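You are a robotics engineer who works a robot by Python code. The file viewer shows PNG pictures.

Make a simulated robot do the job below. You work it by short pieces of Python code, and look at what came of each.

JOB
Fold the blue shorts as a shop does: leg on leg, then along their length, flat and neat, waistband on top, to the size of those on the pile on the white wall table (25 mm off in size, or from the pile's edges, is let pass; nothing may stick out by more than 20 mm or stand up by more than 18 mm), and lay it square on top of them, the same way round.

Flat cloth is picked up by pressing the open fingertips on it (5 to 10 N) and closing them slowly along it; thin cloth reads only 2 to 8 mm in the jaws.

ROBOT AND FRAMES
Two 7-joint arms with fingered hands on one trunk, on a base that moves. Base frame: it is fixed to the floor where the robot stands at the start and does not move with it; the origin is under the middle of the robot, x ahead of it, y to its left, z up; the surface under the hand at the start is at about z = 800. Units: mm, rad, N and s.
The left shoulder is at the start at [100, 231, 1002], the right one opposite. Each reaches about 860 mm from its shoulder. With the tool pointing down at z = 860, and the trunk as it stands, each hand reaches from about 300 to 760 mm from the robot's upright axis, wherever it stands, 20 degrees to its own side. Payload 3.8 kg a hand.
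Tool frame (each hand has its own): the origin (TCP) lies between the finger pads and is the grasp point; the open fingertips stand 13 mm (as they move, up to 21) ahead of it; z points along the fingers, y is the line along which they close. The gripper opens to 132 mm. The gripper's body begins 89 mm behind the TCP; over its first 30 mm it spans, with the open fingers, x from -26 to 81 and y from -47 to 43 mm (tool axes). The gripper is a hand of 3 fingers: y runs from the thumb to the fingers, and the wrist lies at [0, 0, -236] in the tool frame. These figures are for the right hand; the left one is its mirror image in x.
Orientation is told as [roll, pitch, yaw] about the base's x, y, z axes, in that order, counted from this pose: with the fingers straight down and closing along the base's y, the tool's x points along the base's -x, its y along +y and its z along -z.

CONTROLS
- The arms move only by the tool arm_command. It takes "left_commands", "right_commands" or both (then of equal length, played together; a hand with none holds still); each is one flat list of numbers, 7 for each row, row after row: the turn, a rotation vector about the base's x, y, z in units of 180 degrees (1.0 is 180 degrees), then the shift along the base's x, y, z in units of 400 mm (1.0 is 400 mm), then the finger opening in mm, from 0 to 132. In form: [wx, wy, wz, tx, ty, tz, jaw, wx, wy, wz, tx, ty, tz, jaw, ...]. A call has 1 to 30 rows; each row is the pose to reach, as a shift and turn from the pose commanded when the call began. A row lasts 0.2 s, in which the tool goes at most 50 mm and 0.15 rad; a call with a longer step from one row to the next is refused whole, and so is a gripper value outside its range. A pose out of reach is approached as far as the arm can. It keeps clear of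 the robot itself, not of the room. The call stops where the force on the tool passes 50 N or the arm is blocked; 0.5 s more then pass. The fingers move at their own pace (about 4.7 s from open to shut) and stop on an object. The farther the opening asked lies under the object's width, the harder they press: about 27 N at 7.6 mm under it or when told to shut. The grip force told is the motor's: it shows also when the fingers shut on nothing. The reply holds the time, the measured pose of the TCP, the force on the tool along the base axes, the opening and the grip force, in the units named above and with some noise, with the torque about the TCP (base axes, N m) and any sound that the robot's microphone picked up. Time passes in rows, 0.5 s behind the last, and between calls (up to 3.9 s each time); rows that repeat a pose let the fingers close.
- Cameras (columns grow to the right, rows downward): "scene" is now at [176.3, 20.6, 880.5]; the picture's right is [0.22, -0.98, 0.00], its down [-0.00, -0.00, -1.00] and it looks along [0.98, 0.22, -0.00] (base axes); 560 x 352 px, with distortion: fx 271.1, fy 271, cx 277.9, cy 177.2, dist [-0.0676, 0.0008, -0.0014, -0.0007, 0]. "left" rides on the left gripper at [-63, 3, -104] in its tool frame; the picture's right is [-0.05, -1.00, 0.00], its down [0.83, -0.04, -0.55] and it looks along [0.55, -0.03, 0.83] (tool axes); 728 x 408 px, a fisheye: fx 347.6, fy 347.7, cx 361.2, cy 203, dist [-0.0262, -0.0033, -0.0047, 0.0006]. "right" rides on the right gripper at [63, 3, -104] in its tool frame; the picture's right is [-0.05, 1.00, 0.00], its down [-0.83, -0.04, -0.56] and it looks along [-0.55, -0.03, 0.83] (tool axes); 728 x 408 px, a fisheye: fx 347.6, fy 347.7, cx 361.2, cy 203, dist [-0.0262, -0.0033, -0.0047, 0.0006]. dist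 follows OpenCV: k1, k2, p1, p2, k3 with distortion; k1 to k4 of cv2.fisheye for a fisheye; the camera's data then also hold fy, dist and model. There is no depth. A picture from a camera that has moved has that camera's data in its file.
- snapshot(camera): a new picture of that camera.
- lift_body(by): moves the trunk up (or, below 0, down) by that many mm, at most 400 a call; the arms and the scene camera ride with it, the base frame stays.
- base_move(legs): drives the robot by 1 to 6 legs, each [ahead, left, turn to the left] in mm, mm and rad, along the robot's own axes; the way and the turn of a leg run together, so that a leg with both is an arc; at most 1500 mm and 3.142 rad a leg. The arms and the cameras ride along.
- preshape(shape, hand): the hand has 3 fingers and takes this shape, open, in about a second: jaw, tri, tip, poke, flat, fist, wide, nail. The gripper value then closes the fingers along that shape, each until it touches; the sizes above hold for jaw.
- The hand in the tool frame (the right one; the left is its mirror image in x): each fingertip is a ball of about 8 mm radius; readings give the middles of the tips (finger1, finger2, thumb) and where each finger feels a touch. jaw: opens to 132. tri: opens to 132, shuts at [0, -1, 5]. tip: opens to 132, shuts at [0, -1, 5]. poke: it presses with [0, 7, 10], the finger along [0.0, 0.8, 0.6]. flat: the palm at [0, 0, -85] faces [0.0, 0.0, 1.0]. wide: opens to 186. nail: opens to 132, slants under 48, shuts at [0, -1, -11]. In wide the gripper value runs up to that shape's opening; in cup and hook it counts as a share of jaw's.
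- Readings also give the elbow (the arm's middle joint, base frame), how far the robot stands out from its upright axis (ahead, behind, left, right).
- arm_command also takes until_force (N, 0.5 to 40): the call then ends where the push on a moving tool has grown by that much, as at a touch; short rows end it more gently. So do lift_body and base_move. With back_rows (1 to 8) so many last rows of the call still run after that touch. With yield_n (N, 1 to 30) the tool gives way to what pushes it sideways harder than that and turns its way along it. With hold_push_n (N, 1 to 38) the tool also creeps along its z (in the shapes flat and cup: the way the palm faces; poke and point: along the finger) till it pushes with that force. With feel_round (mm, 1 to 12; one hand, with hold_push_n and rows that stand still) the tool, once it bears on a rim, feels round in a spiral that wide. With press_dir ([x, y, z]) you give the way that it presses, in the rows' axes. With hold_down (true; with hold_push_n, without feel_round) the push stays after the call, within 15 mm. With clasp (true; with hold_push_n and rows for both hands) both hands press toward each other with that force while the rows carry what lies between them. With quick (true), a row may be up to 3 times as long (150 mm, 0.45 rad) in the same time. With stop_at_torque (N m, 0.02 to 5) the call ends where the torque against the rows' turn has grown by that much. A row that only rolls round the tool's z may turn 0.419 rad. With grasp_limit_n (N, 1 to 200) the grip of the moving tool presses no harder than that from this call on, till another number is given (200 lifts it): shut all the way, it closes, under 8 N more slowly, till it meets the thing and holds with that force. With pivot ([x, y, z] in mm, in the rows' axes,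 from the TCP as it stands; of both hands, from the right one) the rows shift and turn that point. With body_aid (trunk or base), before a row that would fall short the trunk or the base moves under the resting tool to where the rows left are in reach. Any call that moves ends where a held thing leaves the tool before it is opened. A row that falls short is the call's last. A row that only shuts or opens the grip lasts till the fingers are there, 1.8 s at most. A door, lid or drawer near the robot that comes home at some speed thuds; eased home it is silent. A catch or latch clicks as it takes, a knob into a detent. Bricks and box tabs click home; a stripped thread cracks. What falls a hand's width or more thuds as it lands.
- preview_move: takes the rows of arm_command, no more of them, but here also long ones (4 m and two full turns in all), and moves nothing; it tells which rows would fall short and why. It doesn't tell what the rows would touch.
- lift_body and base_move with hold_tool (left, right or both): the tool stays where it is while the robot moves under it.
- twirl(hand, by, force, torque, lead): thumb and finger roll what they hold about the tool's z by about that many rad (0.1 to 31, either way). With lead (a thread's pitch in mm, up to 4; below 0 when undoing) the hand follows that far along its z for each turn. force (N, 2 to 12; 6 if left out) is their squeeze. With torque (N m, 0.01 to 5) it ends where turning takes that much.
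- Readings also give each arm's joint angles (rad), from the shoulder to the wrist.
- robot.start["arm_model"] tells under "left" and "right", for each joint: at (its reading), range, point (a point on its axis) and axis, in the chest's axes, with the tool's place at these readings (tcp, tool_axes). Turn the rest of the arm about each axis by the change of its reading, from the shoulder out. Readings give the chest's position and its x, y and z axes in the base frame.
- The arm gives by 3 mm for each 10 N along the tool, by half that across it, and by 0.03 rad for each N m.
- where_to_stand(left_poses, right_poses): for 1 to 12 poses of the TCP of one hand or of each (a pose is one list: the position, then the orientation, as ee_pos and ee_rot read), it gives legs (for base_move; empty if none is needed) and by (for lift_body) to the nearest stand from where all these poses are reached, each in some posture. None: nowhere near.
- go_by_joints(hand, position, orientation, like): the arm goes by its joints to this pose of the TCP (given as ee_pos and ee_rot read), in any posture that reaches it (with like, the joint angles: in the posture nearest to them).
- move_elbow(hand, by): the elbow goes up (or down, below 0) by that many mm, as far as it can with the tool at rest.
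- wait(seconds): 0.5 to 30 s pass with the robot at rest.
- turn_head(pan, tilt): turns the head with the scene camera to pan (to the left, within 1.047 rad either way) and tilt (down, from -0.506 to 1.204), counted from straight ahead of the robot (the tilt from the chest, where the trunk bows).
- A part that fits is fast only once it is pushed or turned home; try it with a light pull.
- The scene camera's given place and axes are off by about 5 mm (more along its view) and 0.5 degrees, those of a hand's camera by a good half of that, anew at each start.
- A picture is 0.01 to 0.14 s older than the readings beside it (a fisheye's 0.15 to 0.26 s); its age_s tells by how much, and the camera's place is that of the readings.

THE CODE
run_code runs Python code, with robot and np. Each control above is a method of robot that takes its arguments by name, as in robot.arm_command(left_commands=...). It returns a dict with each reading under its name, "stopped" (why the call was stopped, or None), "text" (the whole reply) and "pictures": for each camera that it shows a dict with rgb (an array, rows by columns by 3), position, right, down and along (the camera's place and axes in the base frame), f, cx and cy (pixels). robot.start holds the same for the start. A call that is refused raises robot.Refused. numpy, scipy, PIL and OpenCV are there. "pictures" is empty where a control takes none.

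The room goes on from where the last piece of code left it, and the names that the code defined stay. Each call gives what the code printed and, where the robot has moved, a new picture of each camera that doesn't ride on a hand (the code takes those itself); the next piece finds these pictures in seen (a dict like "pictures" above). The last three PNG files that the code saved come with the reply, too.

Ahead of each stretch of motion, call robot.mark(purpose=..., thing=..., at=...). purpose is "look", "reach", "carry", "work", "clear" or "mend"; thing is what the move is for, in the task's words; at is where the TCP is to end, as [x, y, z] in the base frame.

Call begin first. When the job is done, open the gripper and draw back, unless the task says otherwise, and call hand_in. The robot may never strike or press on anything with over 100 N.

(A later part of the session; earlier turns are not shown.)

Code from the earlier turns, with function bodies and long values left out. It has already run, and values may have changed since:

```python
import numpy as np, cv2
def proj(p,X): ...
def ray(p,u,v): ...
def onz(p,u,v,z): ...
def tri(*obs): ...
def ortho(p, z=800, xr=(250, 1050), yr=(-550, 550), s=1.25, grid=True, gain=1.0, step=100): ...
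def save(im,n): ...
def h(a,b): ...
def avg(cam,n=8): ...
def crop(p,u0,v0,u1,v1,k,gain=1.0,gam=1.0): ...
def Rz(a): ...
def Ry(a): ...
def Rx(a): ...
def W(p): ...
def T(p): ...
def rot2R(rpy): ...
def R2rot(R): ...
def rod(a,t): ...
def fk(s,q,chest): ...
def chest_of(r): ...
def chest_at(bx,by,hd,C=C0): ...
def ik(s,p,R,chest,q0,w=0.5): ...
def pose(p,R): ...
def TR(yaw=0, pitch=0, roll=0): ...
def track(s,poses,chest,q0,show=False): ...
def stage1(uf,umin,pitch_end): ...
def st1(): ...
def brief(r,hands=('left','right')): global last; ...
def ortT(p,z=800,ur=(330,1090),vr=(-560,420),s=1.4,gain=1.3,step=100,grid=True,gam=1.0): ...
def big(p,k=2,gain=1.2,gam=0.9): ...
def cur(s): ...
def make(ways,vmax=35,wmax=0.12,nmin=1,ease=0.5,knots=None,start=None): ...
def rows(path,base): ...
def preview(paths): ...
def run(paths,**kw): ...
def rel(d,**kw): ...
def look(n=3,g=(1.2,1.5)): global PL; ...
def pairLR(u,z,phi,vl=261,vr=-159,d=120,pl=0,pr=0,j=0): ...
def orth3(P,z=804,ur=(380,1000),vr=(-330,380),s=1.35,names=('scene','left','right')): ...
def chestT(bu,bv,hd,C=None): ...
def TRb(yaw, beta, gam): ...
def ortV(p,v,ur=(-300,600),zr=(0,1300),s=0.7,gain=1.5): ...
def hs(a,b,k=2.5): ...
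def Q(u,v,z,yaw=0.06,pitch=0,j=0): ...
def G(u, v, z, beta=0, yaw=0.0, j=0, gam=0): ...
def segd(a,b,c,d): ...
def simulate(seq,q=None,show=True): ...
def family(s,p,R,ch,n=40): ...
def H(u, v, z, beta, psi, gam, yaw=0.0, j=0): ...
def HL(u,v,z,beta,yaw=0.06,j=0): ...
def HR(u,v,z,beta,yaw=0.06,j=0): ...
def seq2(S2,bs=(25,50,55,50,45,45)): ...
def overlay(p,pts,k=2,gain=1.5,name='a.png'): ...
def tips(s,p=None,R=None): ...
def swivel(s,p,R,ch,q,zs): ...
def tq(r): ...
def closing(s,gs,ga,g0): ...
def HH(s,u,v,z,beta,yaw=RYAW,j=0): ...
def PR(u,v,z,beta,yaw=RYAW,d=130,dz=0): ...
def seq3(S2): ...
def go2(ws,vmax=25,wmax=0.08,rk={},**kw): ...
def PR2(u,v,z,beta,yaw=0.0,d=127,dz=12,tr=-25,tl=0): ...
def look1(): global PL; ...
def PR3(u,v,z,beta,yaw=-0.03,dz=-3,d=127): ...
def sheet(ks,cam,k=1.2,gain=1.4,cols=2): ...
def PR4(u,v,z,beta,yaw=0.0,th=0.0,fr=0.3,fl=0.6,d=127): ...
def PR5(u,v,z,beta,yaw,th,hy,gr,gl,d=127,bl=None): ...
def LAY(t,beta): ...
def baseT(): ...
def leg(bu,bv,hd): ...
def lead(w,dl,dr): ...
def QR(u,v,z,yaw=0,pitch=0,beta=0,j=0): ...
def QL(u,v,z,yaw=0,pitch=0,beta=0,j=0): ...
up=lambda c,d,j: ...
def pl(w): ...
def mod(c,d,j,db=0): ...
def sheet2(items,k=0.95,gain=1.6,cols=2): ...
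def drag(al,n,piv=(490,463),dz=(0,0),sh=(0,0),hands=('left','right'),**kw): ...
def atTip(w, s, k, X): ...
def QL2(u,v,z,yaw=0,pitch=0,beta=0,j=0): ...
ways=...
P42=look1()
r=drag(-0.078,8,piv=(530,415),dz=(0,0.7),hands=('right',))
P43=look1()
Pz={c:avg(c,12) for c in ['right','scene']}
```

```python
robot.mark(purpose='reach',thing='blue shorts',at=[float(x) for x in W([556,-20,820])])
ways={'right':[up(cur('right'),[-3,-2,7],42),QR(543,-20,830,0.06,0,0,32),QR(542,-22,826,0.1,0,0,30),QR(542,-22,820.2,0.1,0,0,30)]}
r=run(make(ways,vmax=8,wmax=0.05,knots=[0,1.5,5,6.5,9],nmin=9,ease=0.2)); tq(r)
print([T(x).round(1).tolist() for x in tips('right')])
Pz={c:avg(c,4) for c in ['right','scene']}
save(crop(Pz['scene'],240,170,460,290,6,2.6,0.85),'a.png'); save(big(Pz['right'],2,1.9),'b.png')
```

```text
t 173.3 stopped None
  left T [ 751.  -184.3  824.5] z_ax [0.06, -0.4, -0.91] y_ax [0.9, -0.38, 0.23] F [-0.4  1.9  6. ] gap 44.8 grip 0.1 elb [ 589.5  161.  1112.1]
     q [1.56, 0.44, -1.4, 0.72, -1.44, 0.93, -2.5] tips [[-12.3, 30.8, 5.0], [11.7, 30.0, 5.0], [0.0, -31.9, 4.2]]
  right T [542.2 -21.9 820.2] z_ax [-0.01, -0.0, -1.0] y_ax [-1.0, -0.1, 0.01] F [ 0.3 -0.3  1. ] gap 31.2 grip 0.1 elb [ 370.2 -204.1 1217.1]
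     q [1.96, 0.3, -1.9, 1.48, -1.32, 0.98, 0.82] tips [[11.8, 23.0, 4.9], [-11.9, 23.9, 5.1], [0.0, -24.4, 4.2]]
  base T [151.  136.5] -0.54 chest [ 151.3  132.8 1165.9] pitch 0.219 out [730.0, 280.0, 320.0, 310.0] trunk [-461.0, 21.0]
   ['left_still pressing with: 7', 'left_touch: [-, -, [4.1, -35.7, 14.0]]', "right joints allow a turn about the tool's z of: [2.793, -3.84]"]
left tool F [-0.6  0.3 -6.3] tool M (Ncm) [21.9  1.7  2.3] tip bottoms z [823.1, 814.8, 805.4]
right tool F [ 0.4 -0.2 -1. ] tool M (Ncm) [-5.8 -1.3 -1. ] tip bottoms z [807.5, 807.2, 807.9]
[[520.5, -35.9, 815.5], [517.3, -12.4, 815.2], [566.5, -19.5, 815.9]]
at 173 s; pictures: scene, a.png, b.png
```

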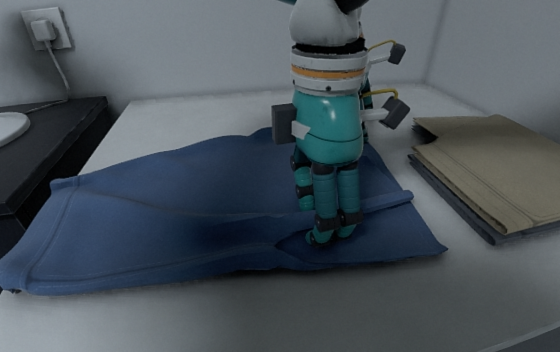

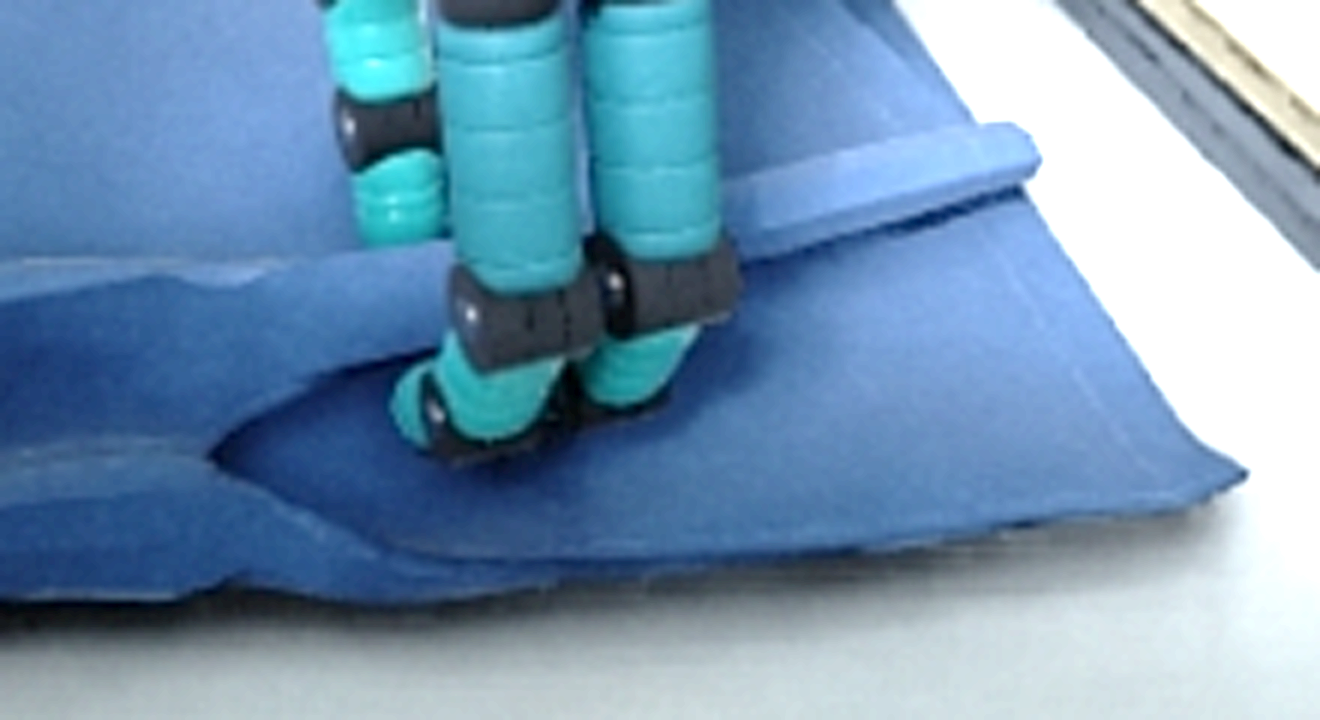

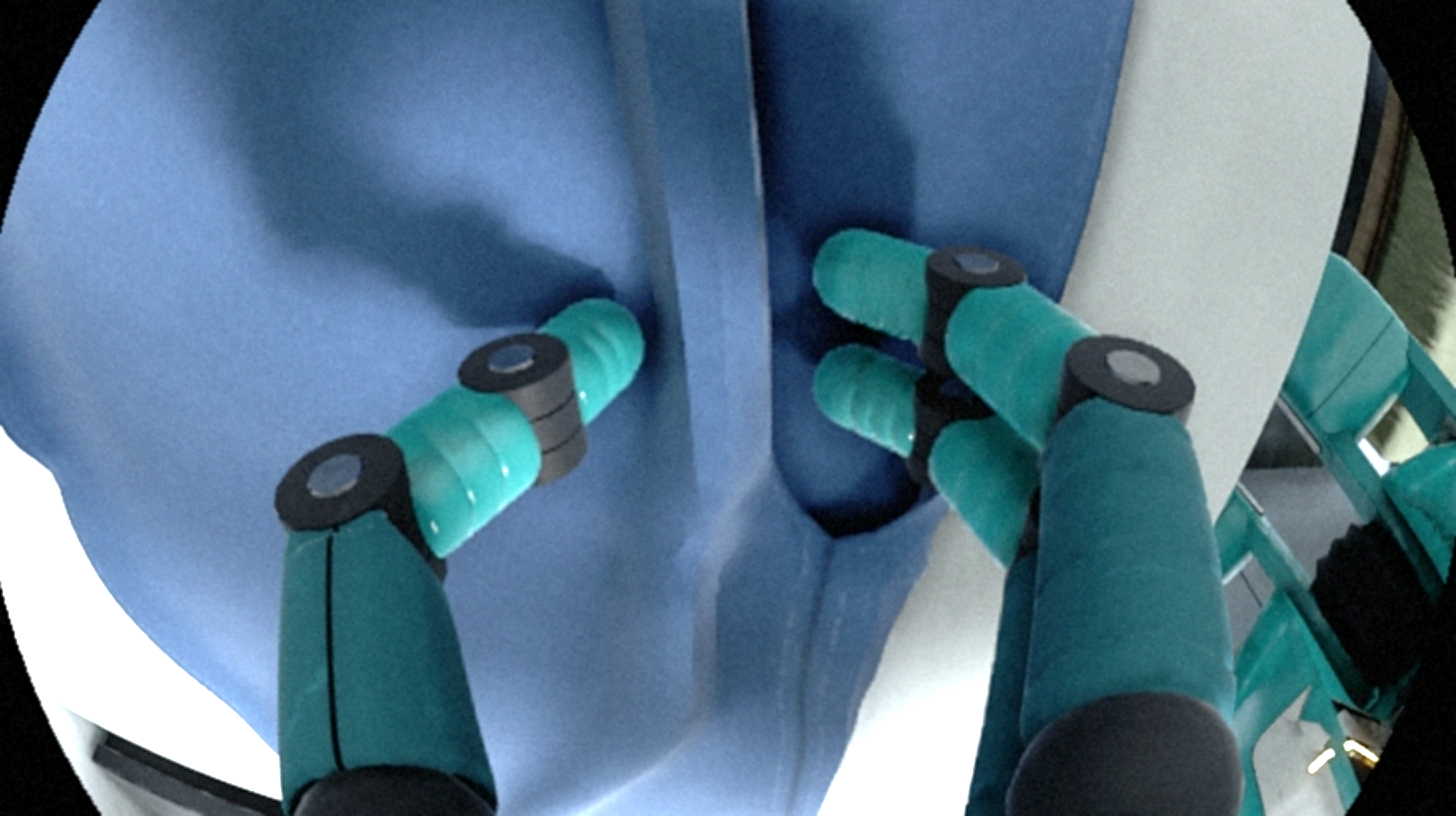

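```python
P44=look(6)
save(np.hstack([ortT(P[c],z=808,ur=(600,880),vr=(-220,-20),s=2.3,gain=1.9,step=20) for P,c in ((P42,'left'),(P43,'left'),(P44,'left'))]),'b.png')
```

```text
at 173 s; pictures: a.png, c.png, b.png
```

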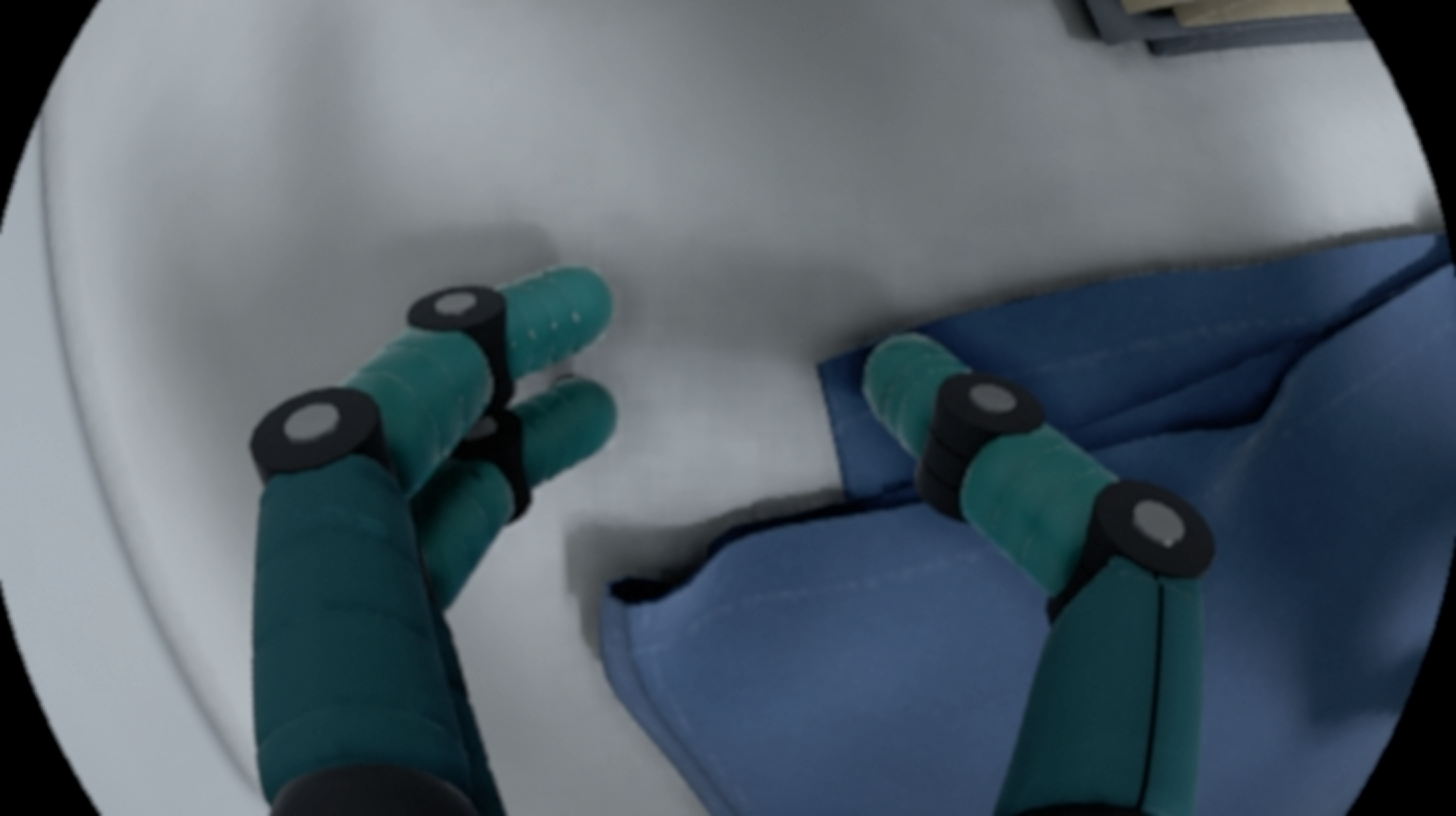

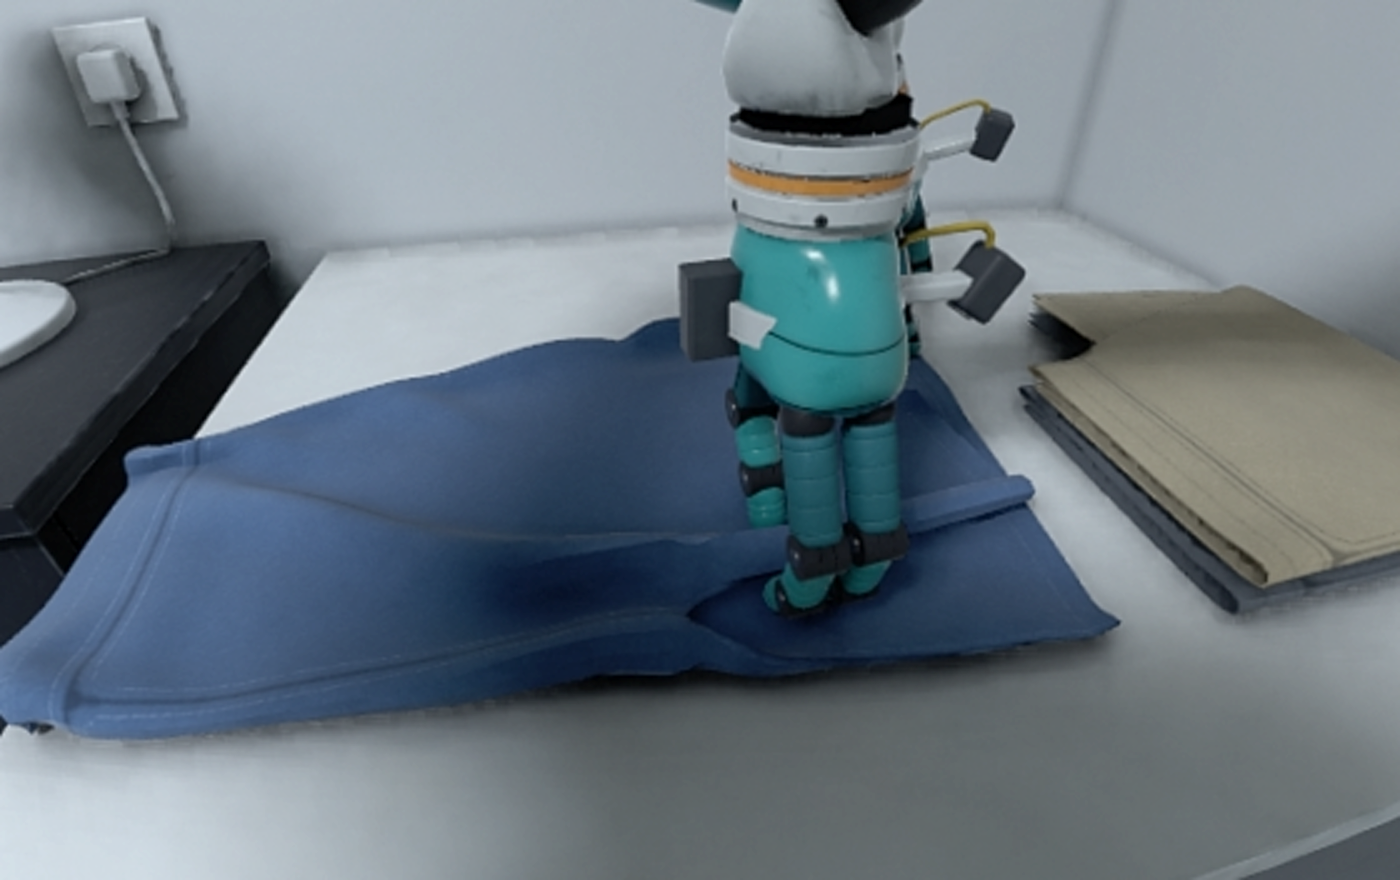

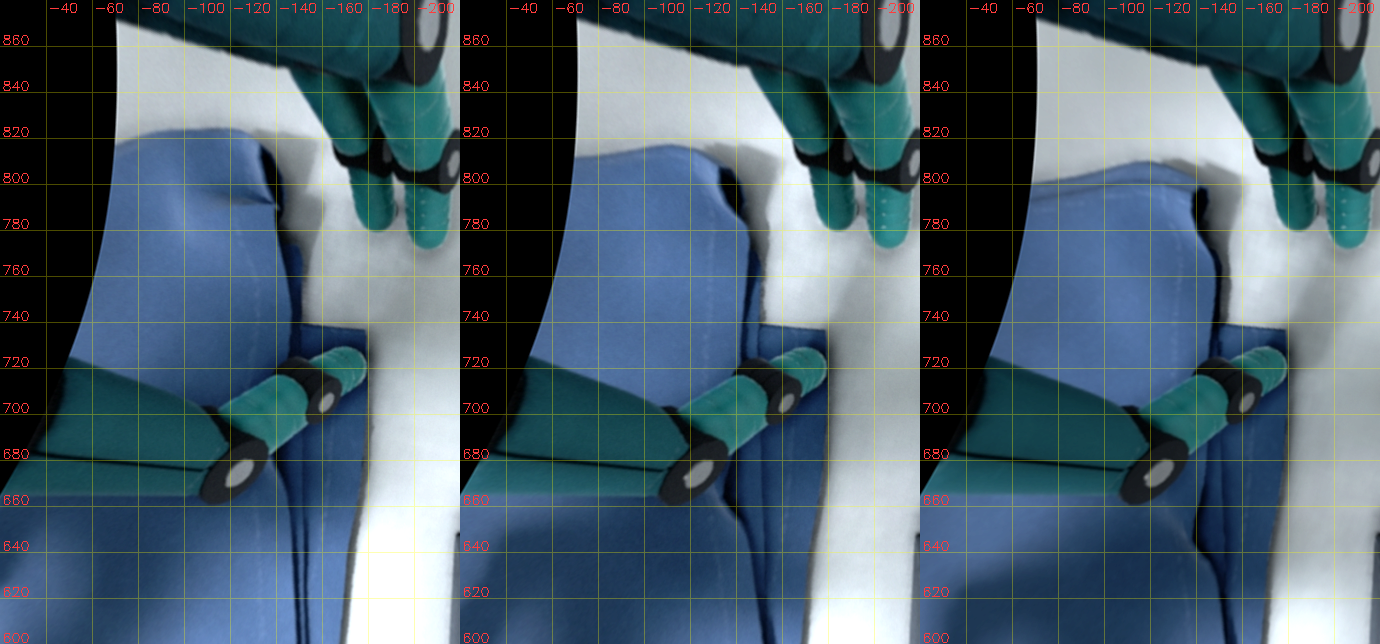

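```python
cs=lambda a,b:((a+0.5)/6-0.5+240,(b+0.5)/6-0.5+170)
S,Rr=P44['scene'],P44['right']
for n,a,b in [('crotch',(212,457),(832,538)),('kink',(318,378),(773,470))]:
    X,e=tri((S,*cs(*a)),(Rr,*h(*b))); print(n,T(X),e)
# edge line: intersect right-camera rays with the plane through the scene camera and the edge seen there
d1,d2=ray(S,*cs(330,374)),ray(S,*cs(1020,185)); n=np.cross(d1,d2)
for b in [(773,440),(771,330),(763,200),(750,50)]:
    d=ray(Rr,*h(*b)); t=n@(S['position']-Rr['position'])/(n@d); print(b,T(Rr['position']+t*d))
im=big(S,6,2.4).copy()
for X in tips('right'):
    uv=(proj(S,X)+0.5)*6-0.5; cv2.circle(im,(int(uv[0]),int(uv[1])),int(8*271*6/np.linalg.norm(X-S['position'])),(255,0,0),1)
save(im[170*6:290*6,240*6:460*6],'a.png')
overlay(Rr,[(X,8,(255,0,0)) for X in tips('right')],name='b.png',gain=1.9)
```

```text
crotch [514.7  28.2 810.1] [array([0., 0.]), array([-0.,  0.])]
kink [529.9   6.8 810.5] [array([-0.8, -0.7]), array([ 1.8, -1.9])]
(773, 440) [531.    1.1 809. ]
(771, 330) [533.7 -25.2 810.4]
(763, 200) [537.1 -50.5 810.9]
(750, 50) [540.8 -76.5 811.1]
at 173 s; pictures: a.png, b.png
```

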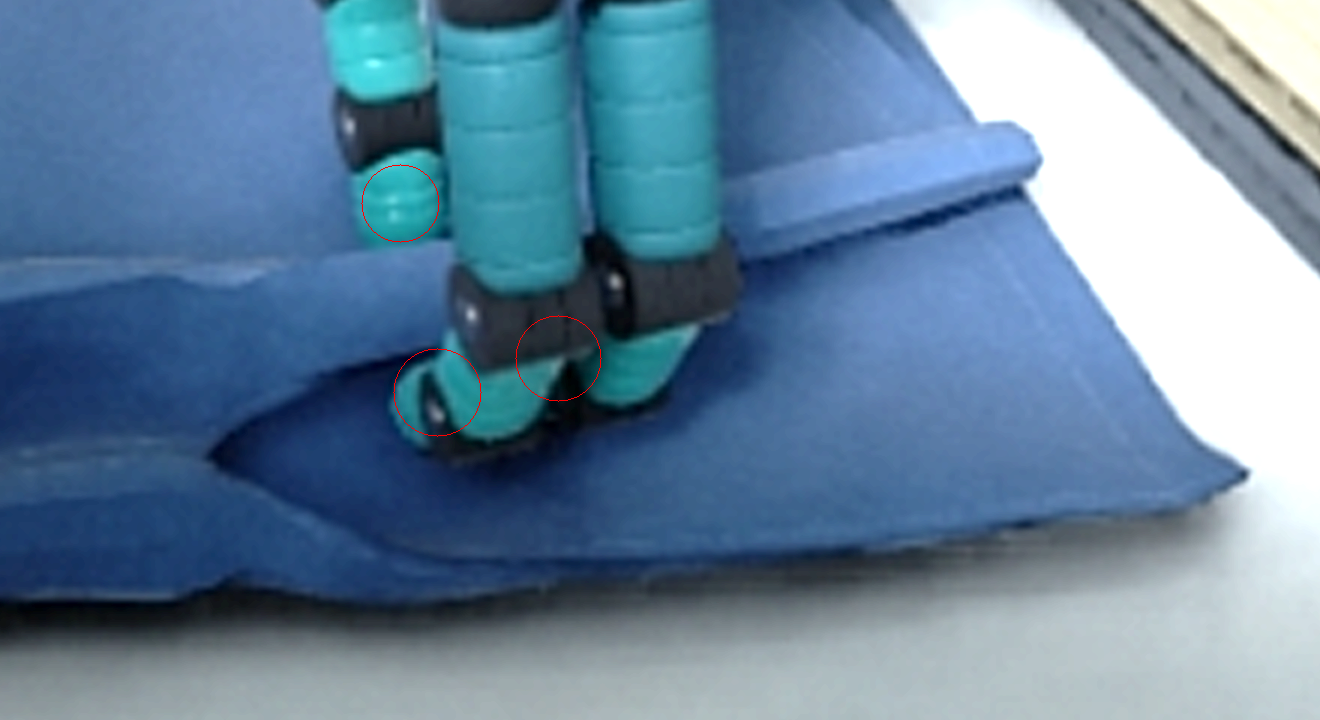

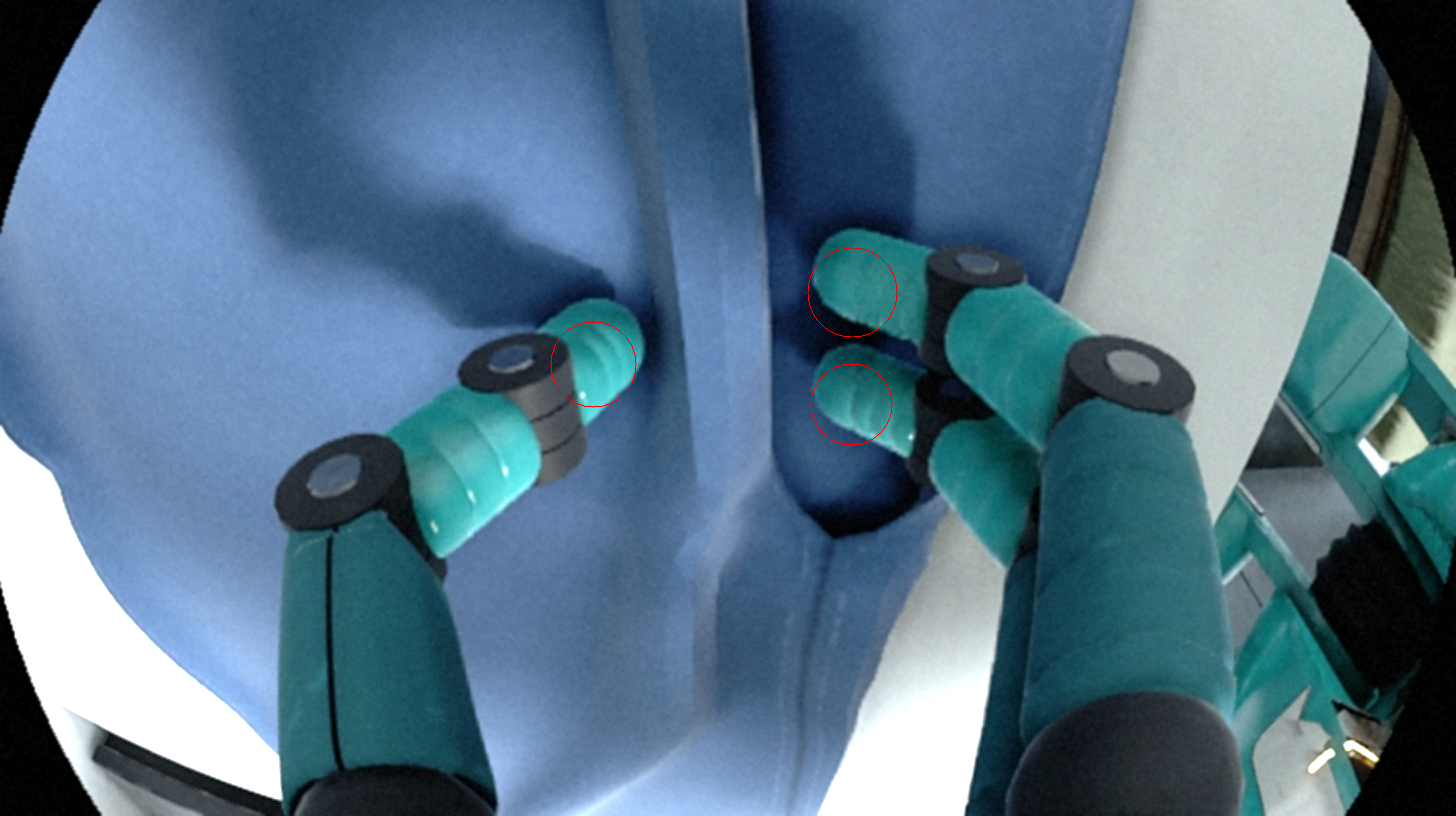

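```python
def byThumb(F,X,yaw,pitch,j,beta=0):
    w=F(0,0,0,yaw,pitch,beta,j); return (W(X)-w[1]@np.array([0,-(j/2+8.7),4.2]),w[1],j)
path=[]
for t in np.linspace(0,1,8)[1:]:
    path.append(byThumb(QR,[566.5+27*t,-19.5+2.7*t,815.9-0.8*min(1,2*t)],0.1,0.8*min(1,2*t),31+20*t))
r=run({'right':path}); tq(r); print([T(x).round(1).tolist() for x in tips('right')])
P45=look(3,g=(1.2,1.9))
```

```text
t 175.2 stopped None
  left T [ 751.  -184.5  824.1] z_ax [0.06, -0.4, -0.91] y_ax [0.9, -0.38, 0.23] F [-0.6  2.3  8.3] gap 45.6 grip 0.1 elb [ 589.4  160.  1111.8]
     q [1.56, 0.43, -1.4, 0.72, -1.44, 0.93, -2.5] tips [[-12.3, 30.8, 5.0], [11.7, 30.0, 5.0], [0.0, -31.9, 4.2]]
  right T [559.1 -20.1 819.7] z_ax [-0.01, -0.0, -1.0] y_ax [-1.0, -0.1, 0.01] F [ 0.6 -0.5  1.4] gap 51.6 grip 9.5 elb [ 373.9 -195.2 1207. ]
     q [1.94, 0.27, -1.88, 1.39, -1.29, 1.02, 0.76] tips [[12.7, 32.4, 5.1], [-11.7, 32.3, 4.5], [-0.9, -36.8, 3.7]]
  base T [151.  136.6] -0.54 chest [ 150.9  132.9 1166. ] pitch 0.218 out [730.0, 280.0, 320.0, 310.0] trunk [-461.0, 21.0]
   ['left_still pressing with: 7', 'left_touch: [-, -, [4.9, -35.4, 14.8]]', "right joints allow a turn about the tool's z of: [2.793, -3.665]"]
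left tool F [-1.1  0.5 -8.5] tool M (Ncm) [28.5  2.8  1.1] tip bottoms z [822.7, 814.4, 805.0]
right tool F [ 0.6 -0.6 -1.4] tool M (Ncm) [-1.  -4.3 -0. ] tip bottoms z [806.9, 807.5, 807.6]
[[528.1, -36.0, 814.9], [525.8, -11.7, 815.5], [595.6, -15.6, 815.6]]
at 176 s; pictures: scene, a.png, b.png, c.png
```

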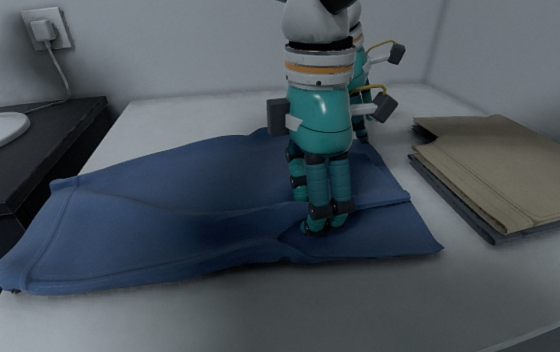

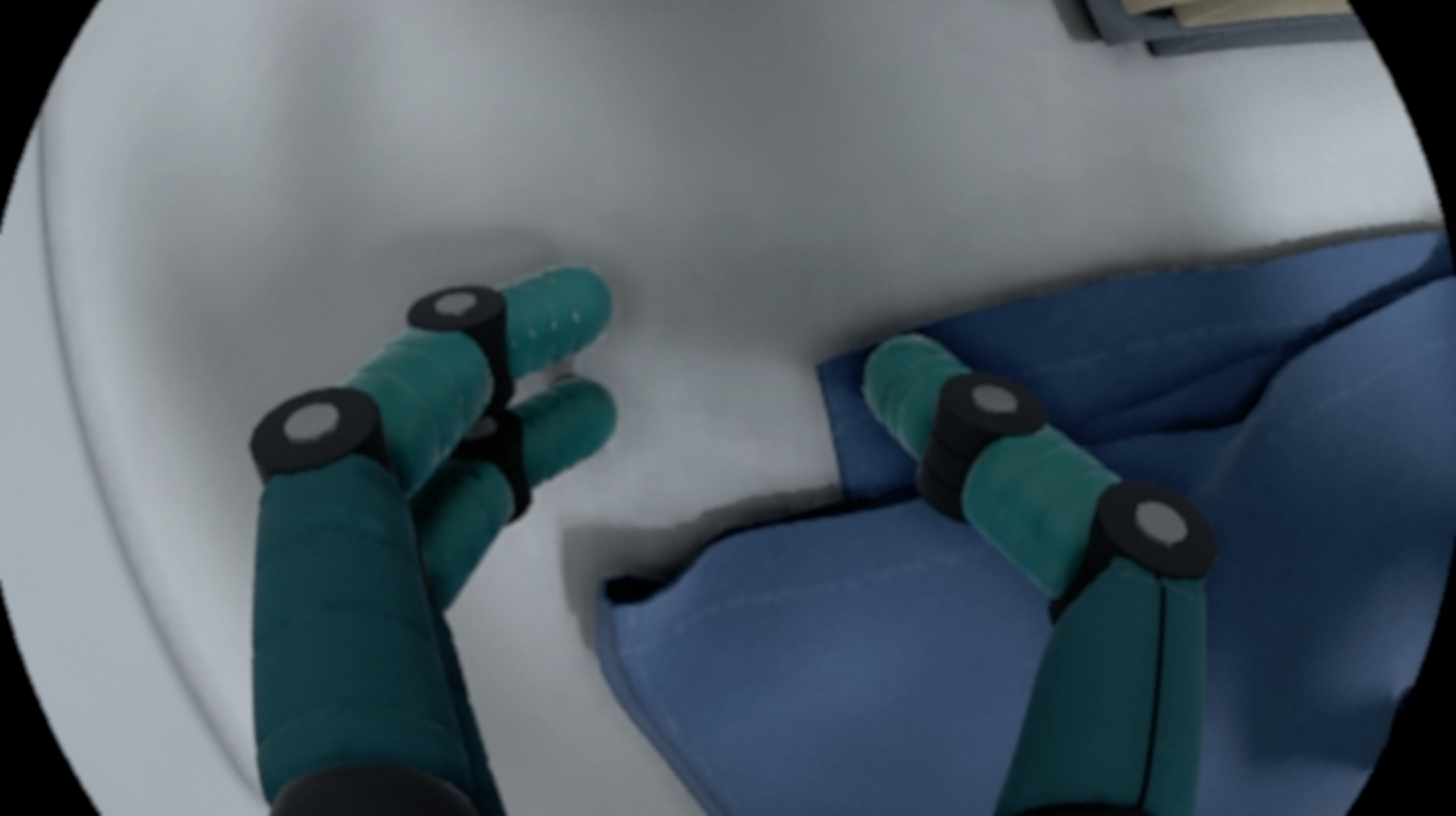

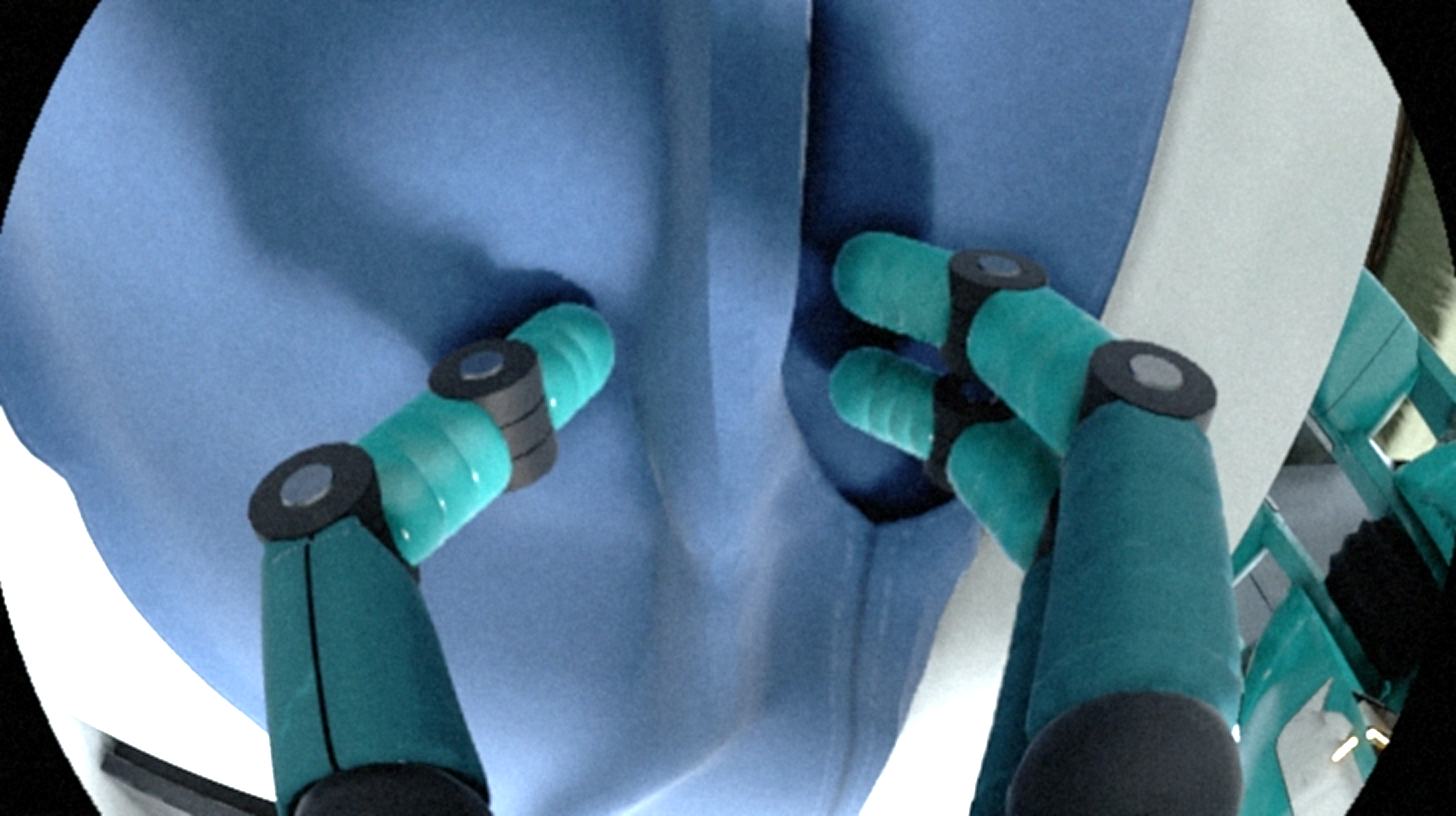

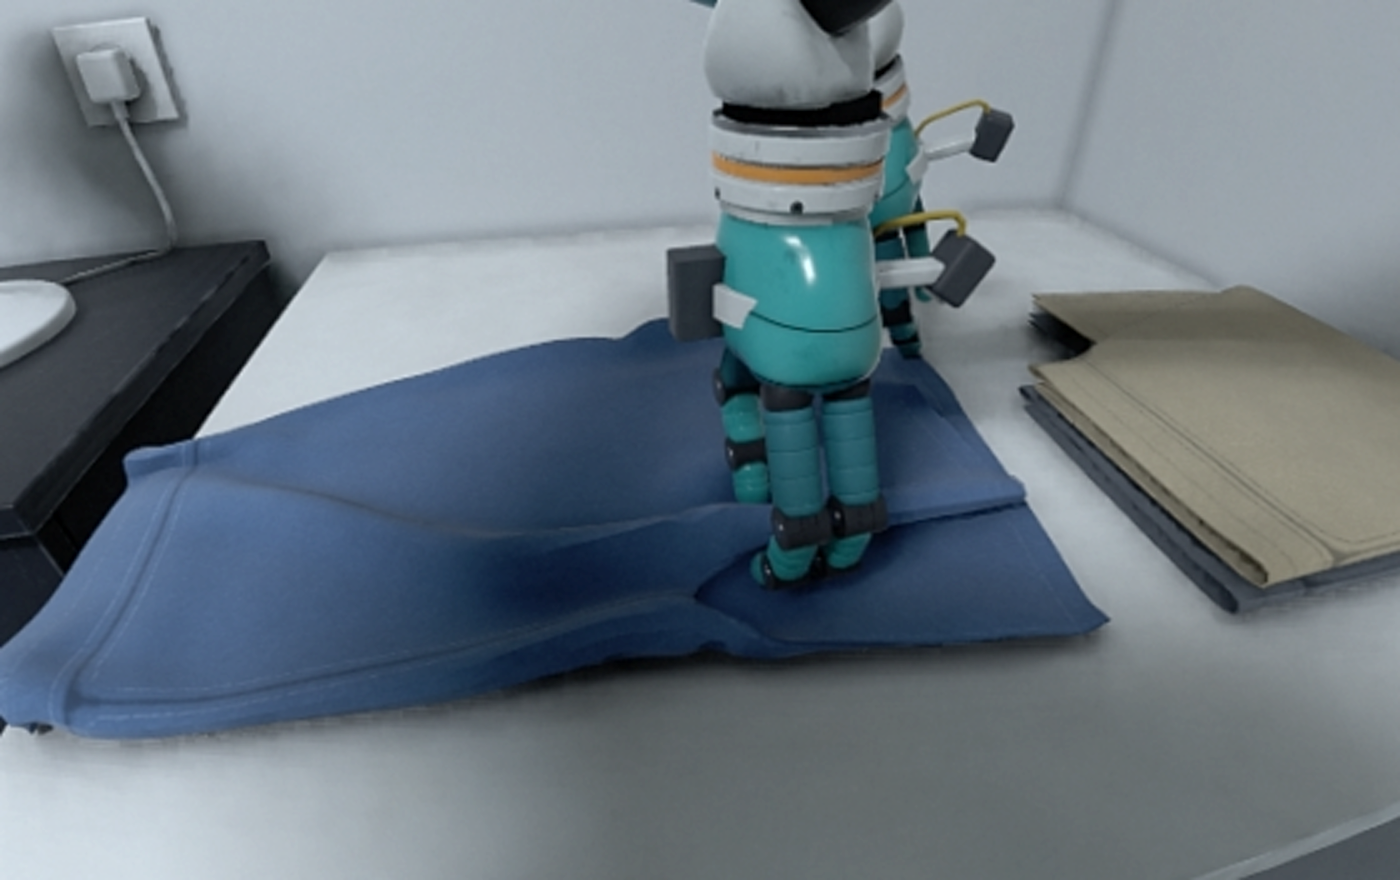

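```python
robot.mark(purpose='reach',thing='blue shorts',at=[float(x) for x in W([515,57,824])])
ways={'right':[up(cur('right'),[0,0,20],48),QR(535,20,856,0.04,0,0,45),QR(515,57,850,0.0,0,0,44)]}
r=run(make(ways,vmax=18,wmax=0.06)); tq(r)
P46=look(6,g=(1.2,1.9))
save(crop(P46['scene'],150,170,400,300,5,2.6,0.85),'a.png')
```

```text
t 178.5 stopped None
  left T [ 751.1 -184.5  824.3] z_ax [0.06, -0.4, -0.91] y_ax [0.9, -0.38, 0.23] F [-0.7  2.   6.5] gap 44.8 grip 0.1 elb [ 589.4  160.  1111.8]
     q [1.56, 0.44, -1.4, 0.72, -1.44, 0.93, -2.5] tips [[-12.3, 30.8, 5.0], [11.7, 30.0, 5.0], [0.0, -31.9, 4.2]]
  right T [514.6  56.6 849. ] z_ax [-0.0, 0.01, -1.0] y_ax [-1.0, -0.01, 0.0] F [ 0.3 -0.2 -0.2] gap 43.6 grip 0.0 elb [ 379.3 -161.7 1240. ]
     q [2.06, 0.2, -1.84, 1.57, -1.3, 0.99, 1.11] tips [[11.8, 30.0, 5.2], [-12.7, 30.1, 4.9], [0.0, -31.0, 3.6]]
  base T [151.  136.5] -0.54 chest [ 151.3  132.8 1165.9] pitch 0.219 out [730.0, 280.0, 320.0, 310.0] trunk [-461.0, 21.0]
   ['left_still pressing with: 7', 'left_touch: [-, -, [4.7, -34.7, 13.4]]', "right joints allow a turn about the tool's z of: [2.967, -4.014]"]
left tool F [-0.8  0.  -6.8] tool M (Ncm) [15.5  4.   1.8] tip bottoms z [822.9, 814.6, 805.2]
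right tool F [ 0.2 -0.3  0.2] tool M (Ncm) [-4.7 -2.6 -1. ] tip bottoms z [835.8, 836.3, 837.3]
at 178 s; pictures: scene, b.png, c.png, a.png
```

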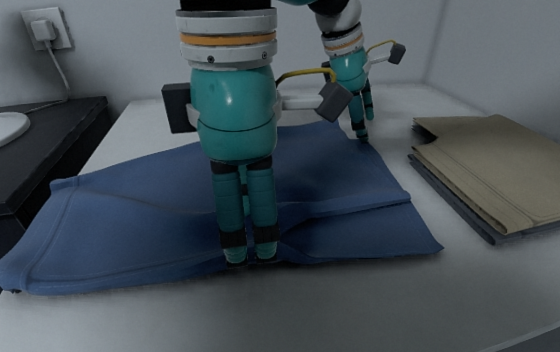

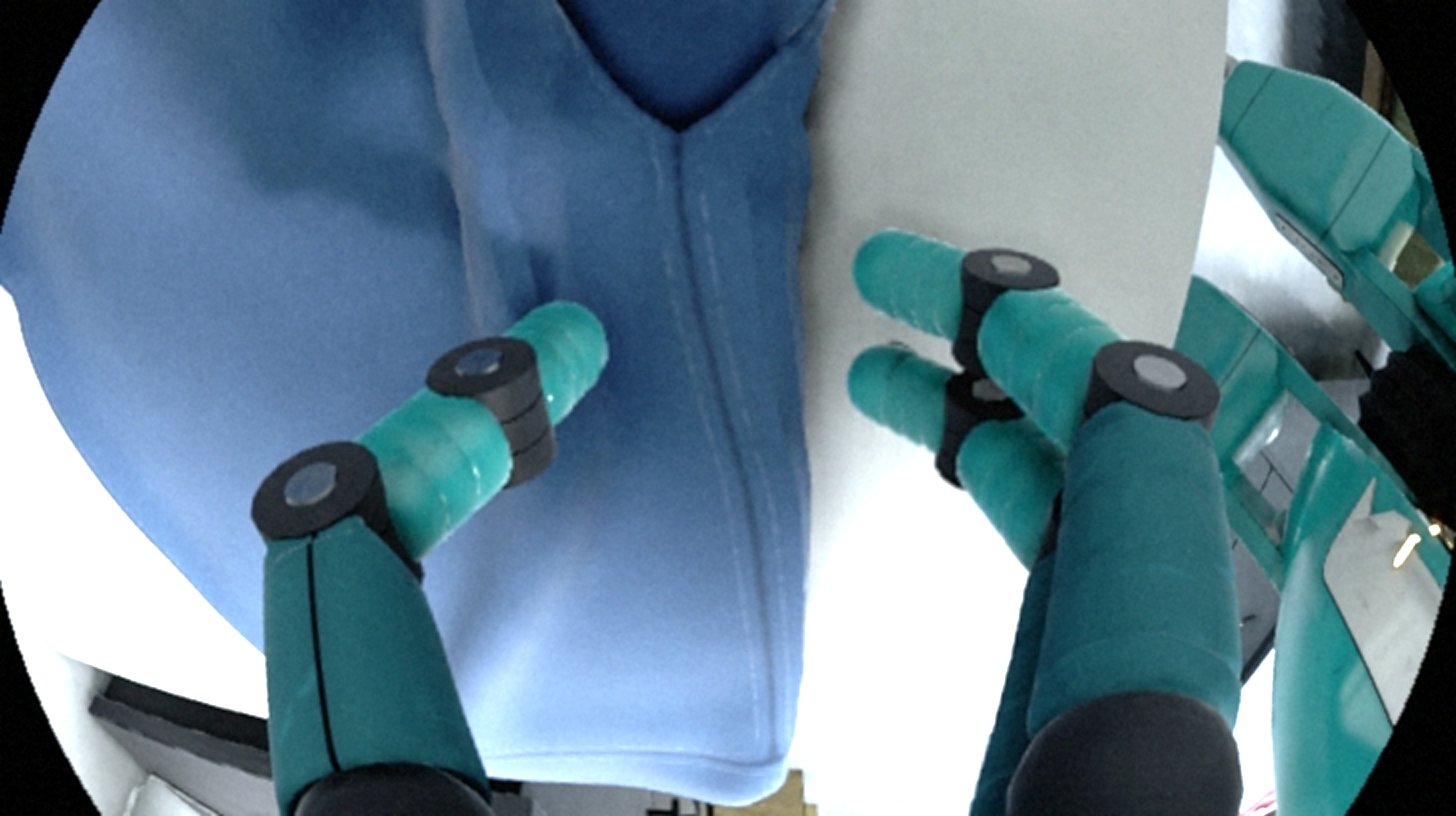

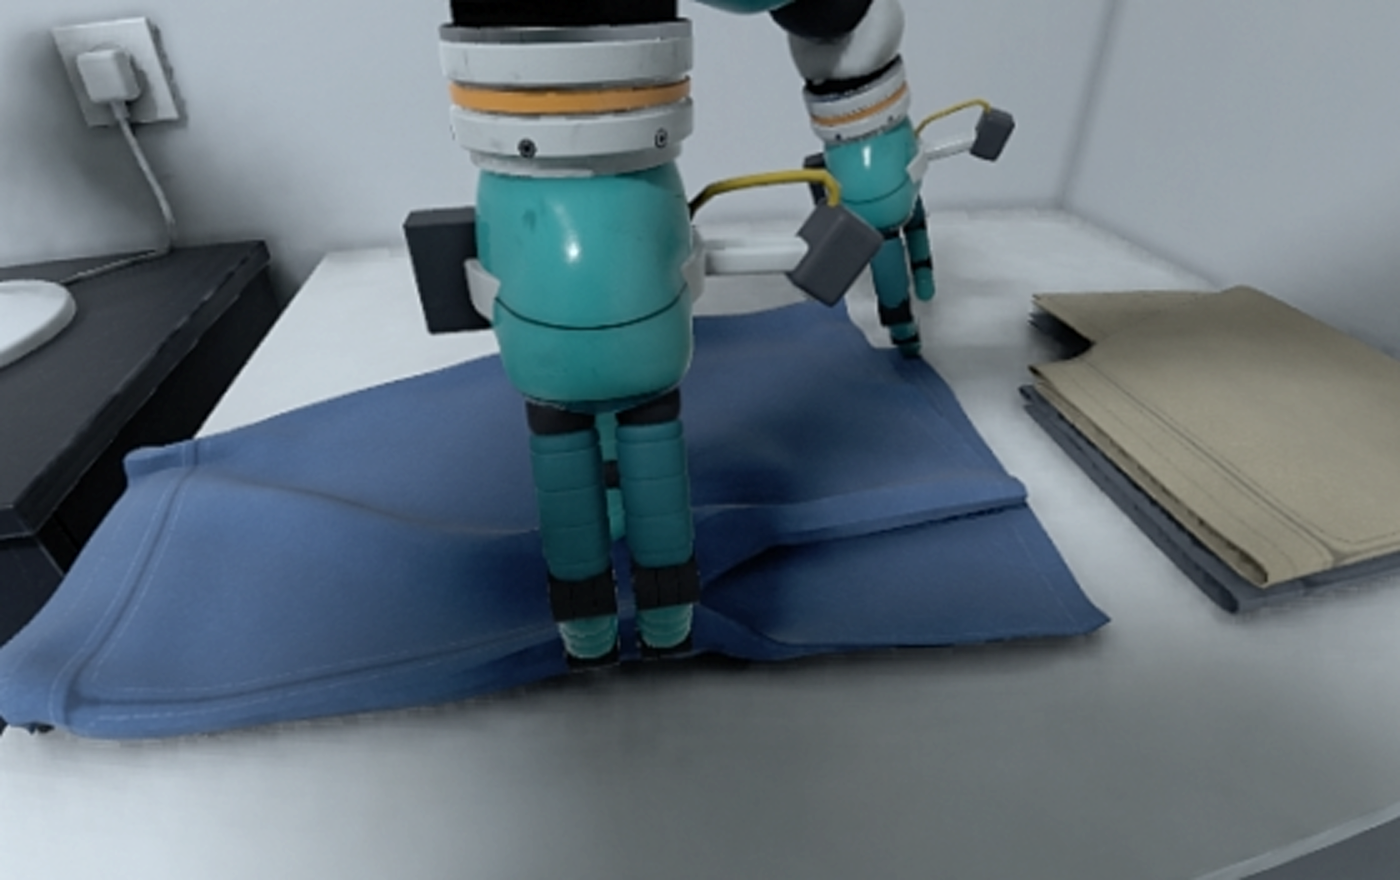

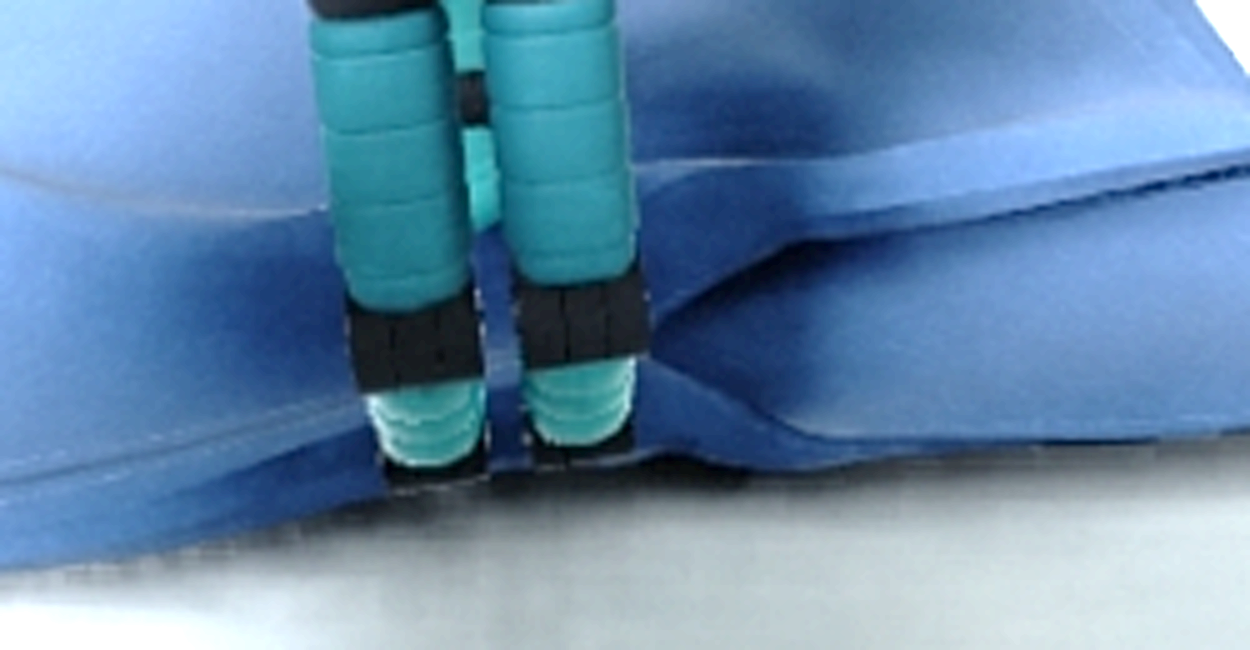

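```python
S,Rr=P46['scene'],P46['right']
cs2=lambda a,b:((a+0.5)/5-0.5+150,(b+0.5)/5-0.5+170)
X,e=tri((S,*cs2(648,350)),(Rr,*h(679,132+20))); print('crotch',T(X),e)
X,e=tri((S,*cs2(668,450)),(Rr,*h(806,125+20))); print('notch',T(X),e)
X,e=tri((P45['right'],*h(878,523)),(Rr,*h(679,132))); print('crotch by motion',T(X),e)
d1,d2=ray(S,*cs2(660,332)),ray(S,*cs2(790,247)); n=np.cross(d1,d2)
for b in [(640,110),(600,65),(560,5)]:
    d=ray(Rr,*h(b[0],b[1]+20)); t=n@(S['position']-Rr['position'])/(n@d); print(b,T(Rr['position']+t*d))
save(ortT(Rr,z=813,ur=(450,620),vr=(-20,200),s=5.0,gain=2.0,step=10),'a.png')
```

```text
crotch [522.   24.2 811.7] [array([-1.6, -0.6]), array([ 1.7, -3.9])]
notch [496.   24.5 811. ] [array([-1. , -0.3]), array([ 1. , -2.2])]
crotch by motion [522.6  21.5 812.5] [array([ 0.4, -0.3]), array([-0.5,  0.3])]
(640, 110) [531.8  22.5 800.8]
(600, 65) [540.3  11.7 798. ]
(560, 5) [547.6  -3.5 799.7]
at 178 s; pictures: a.png
```

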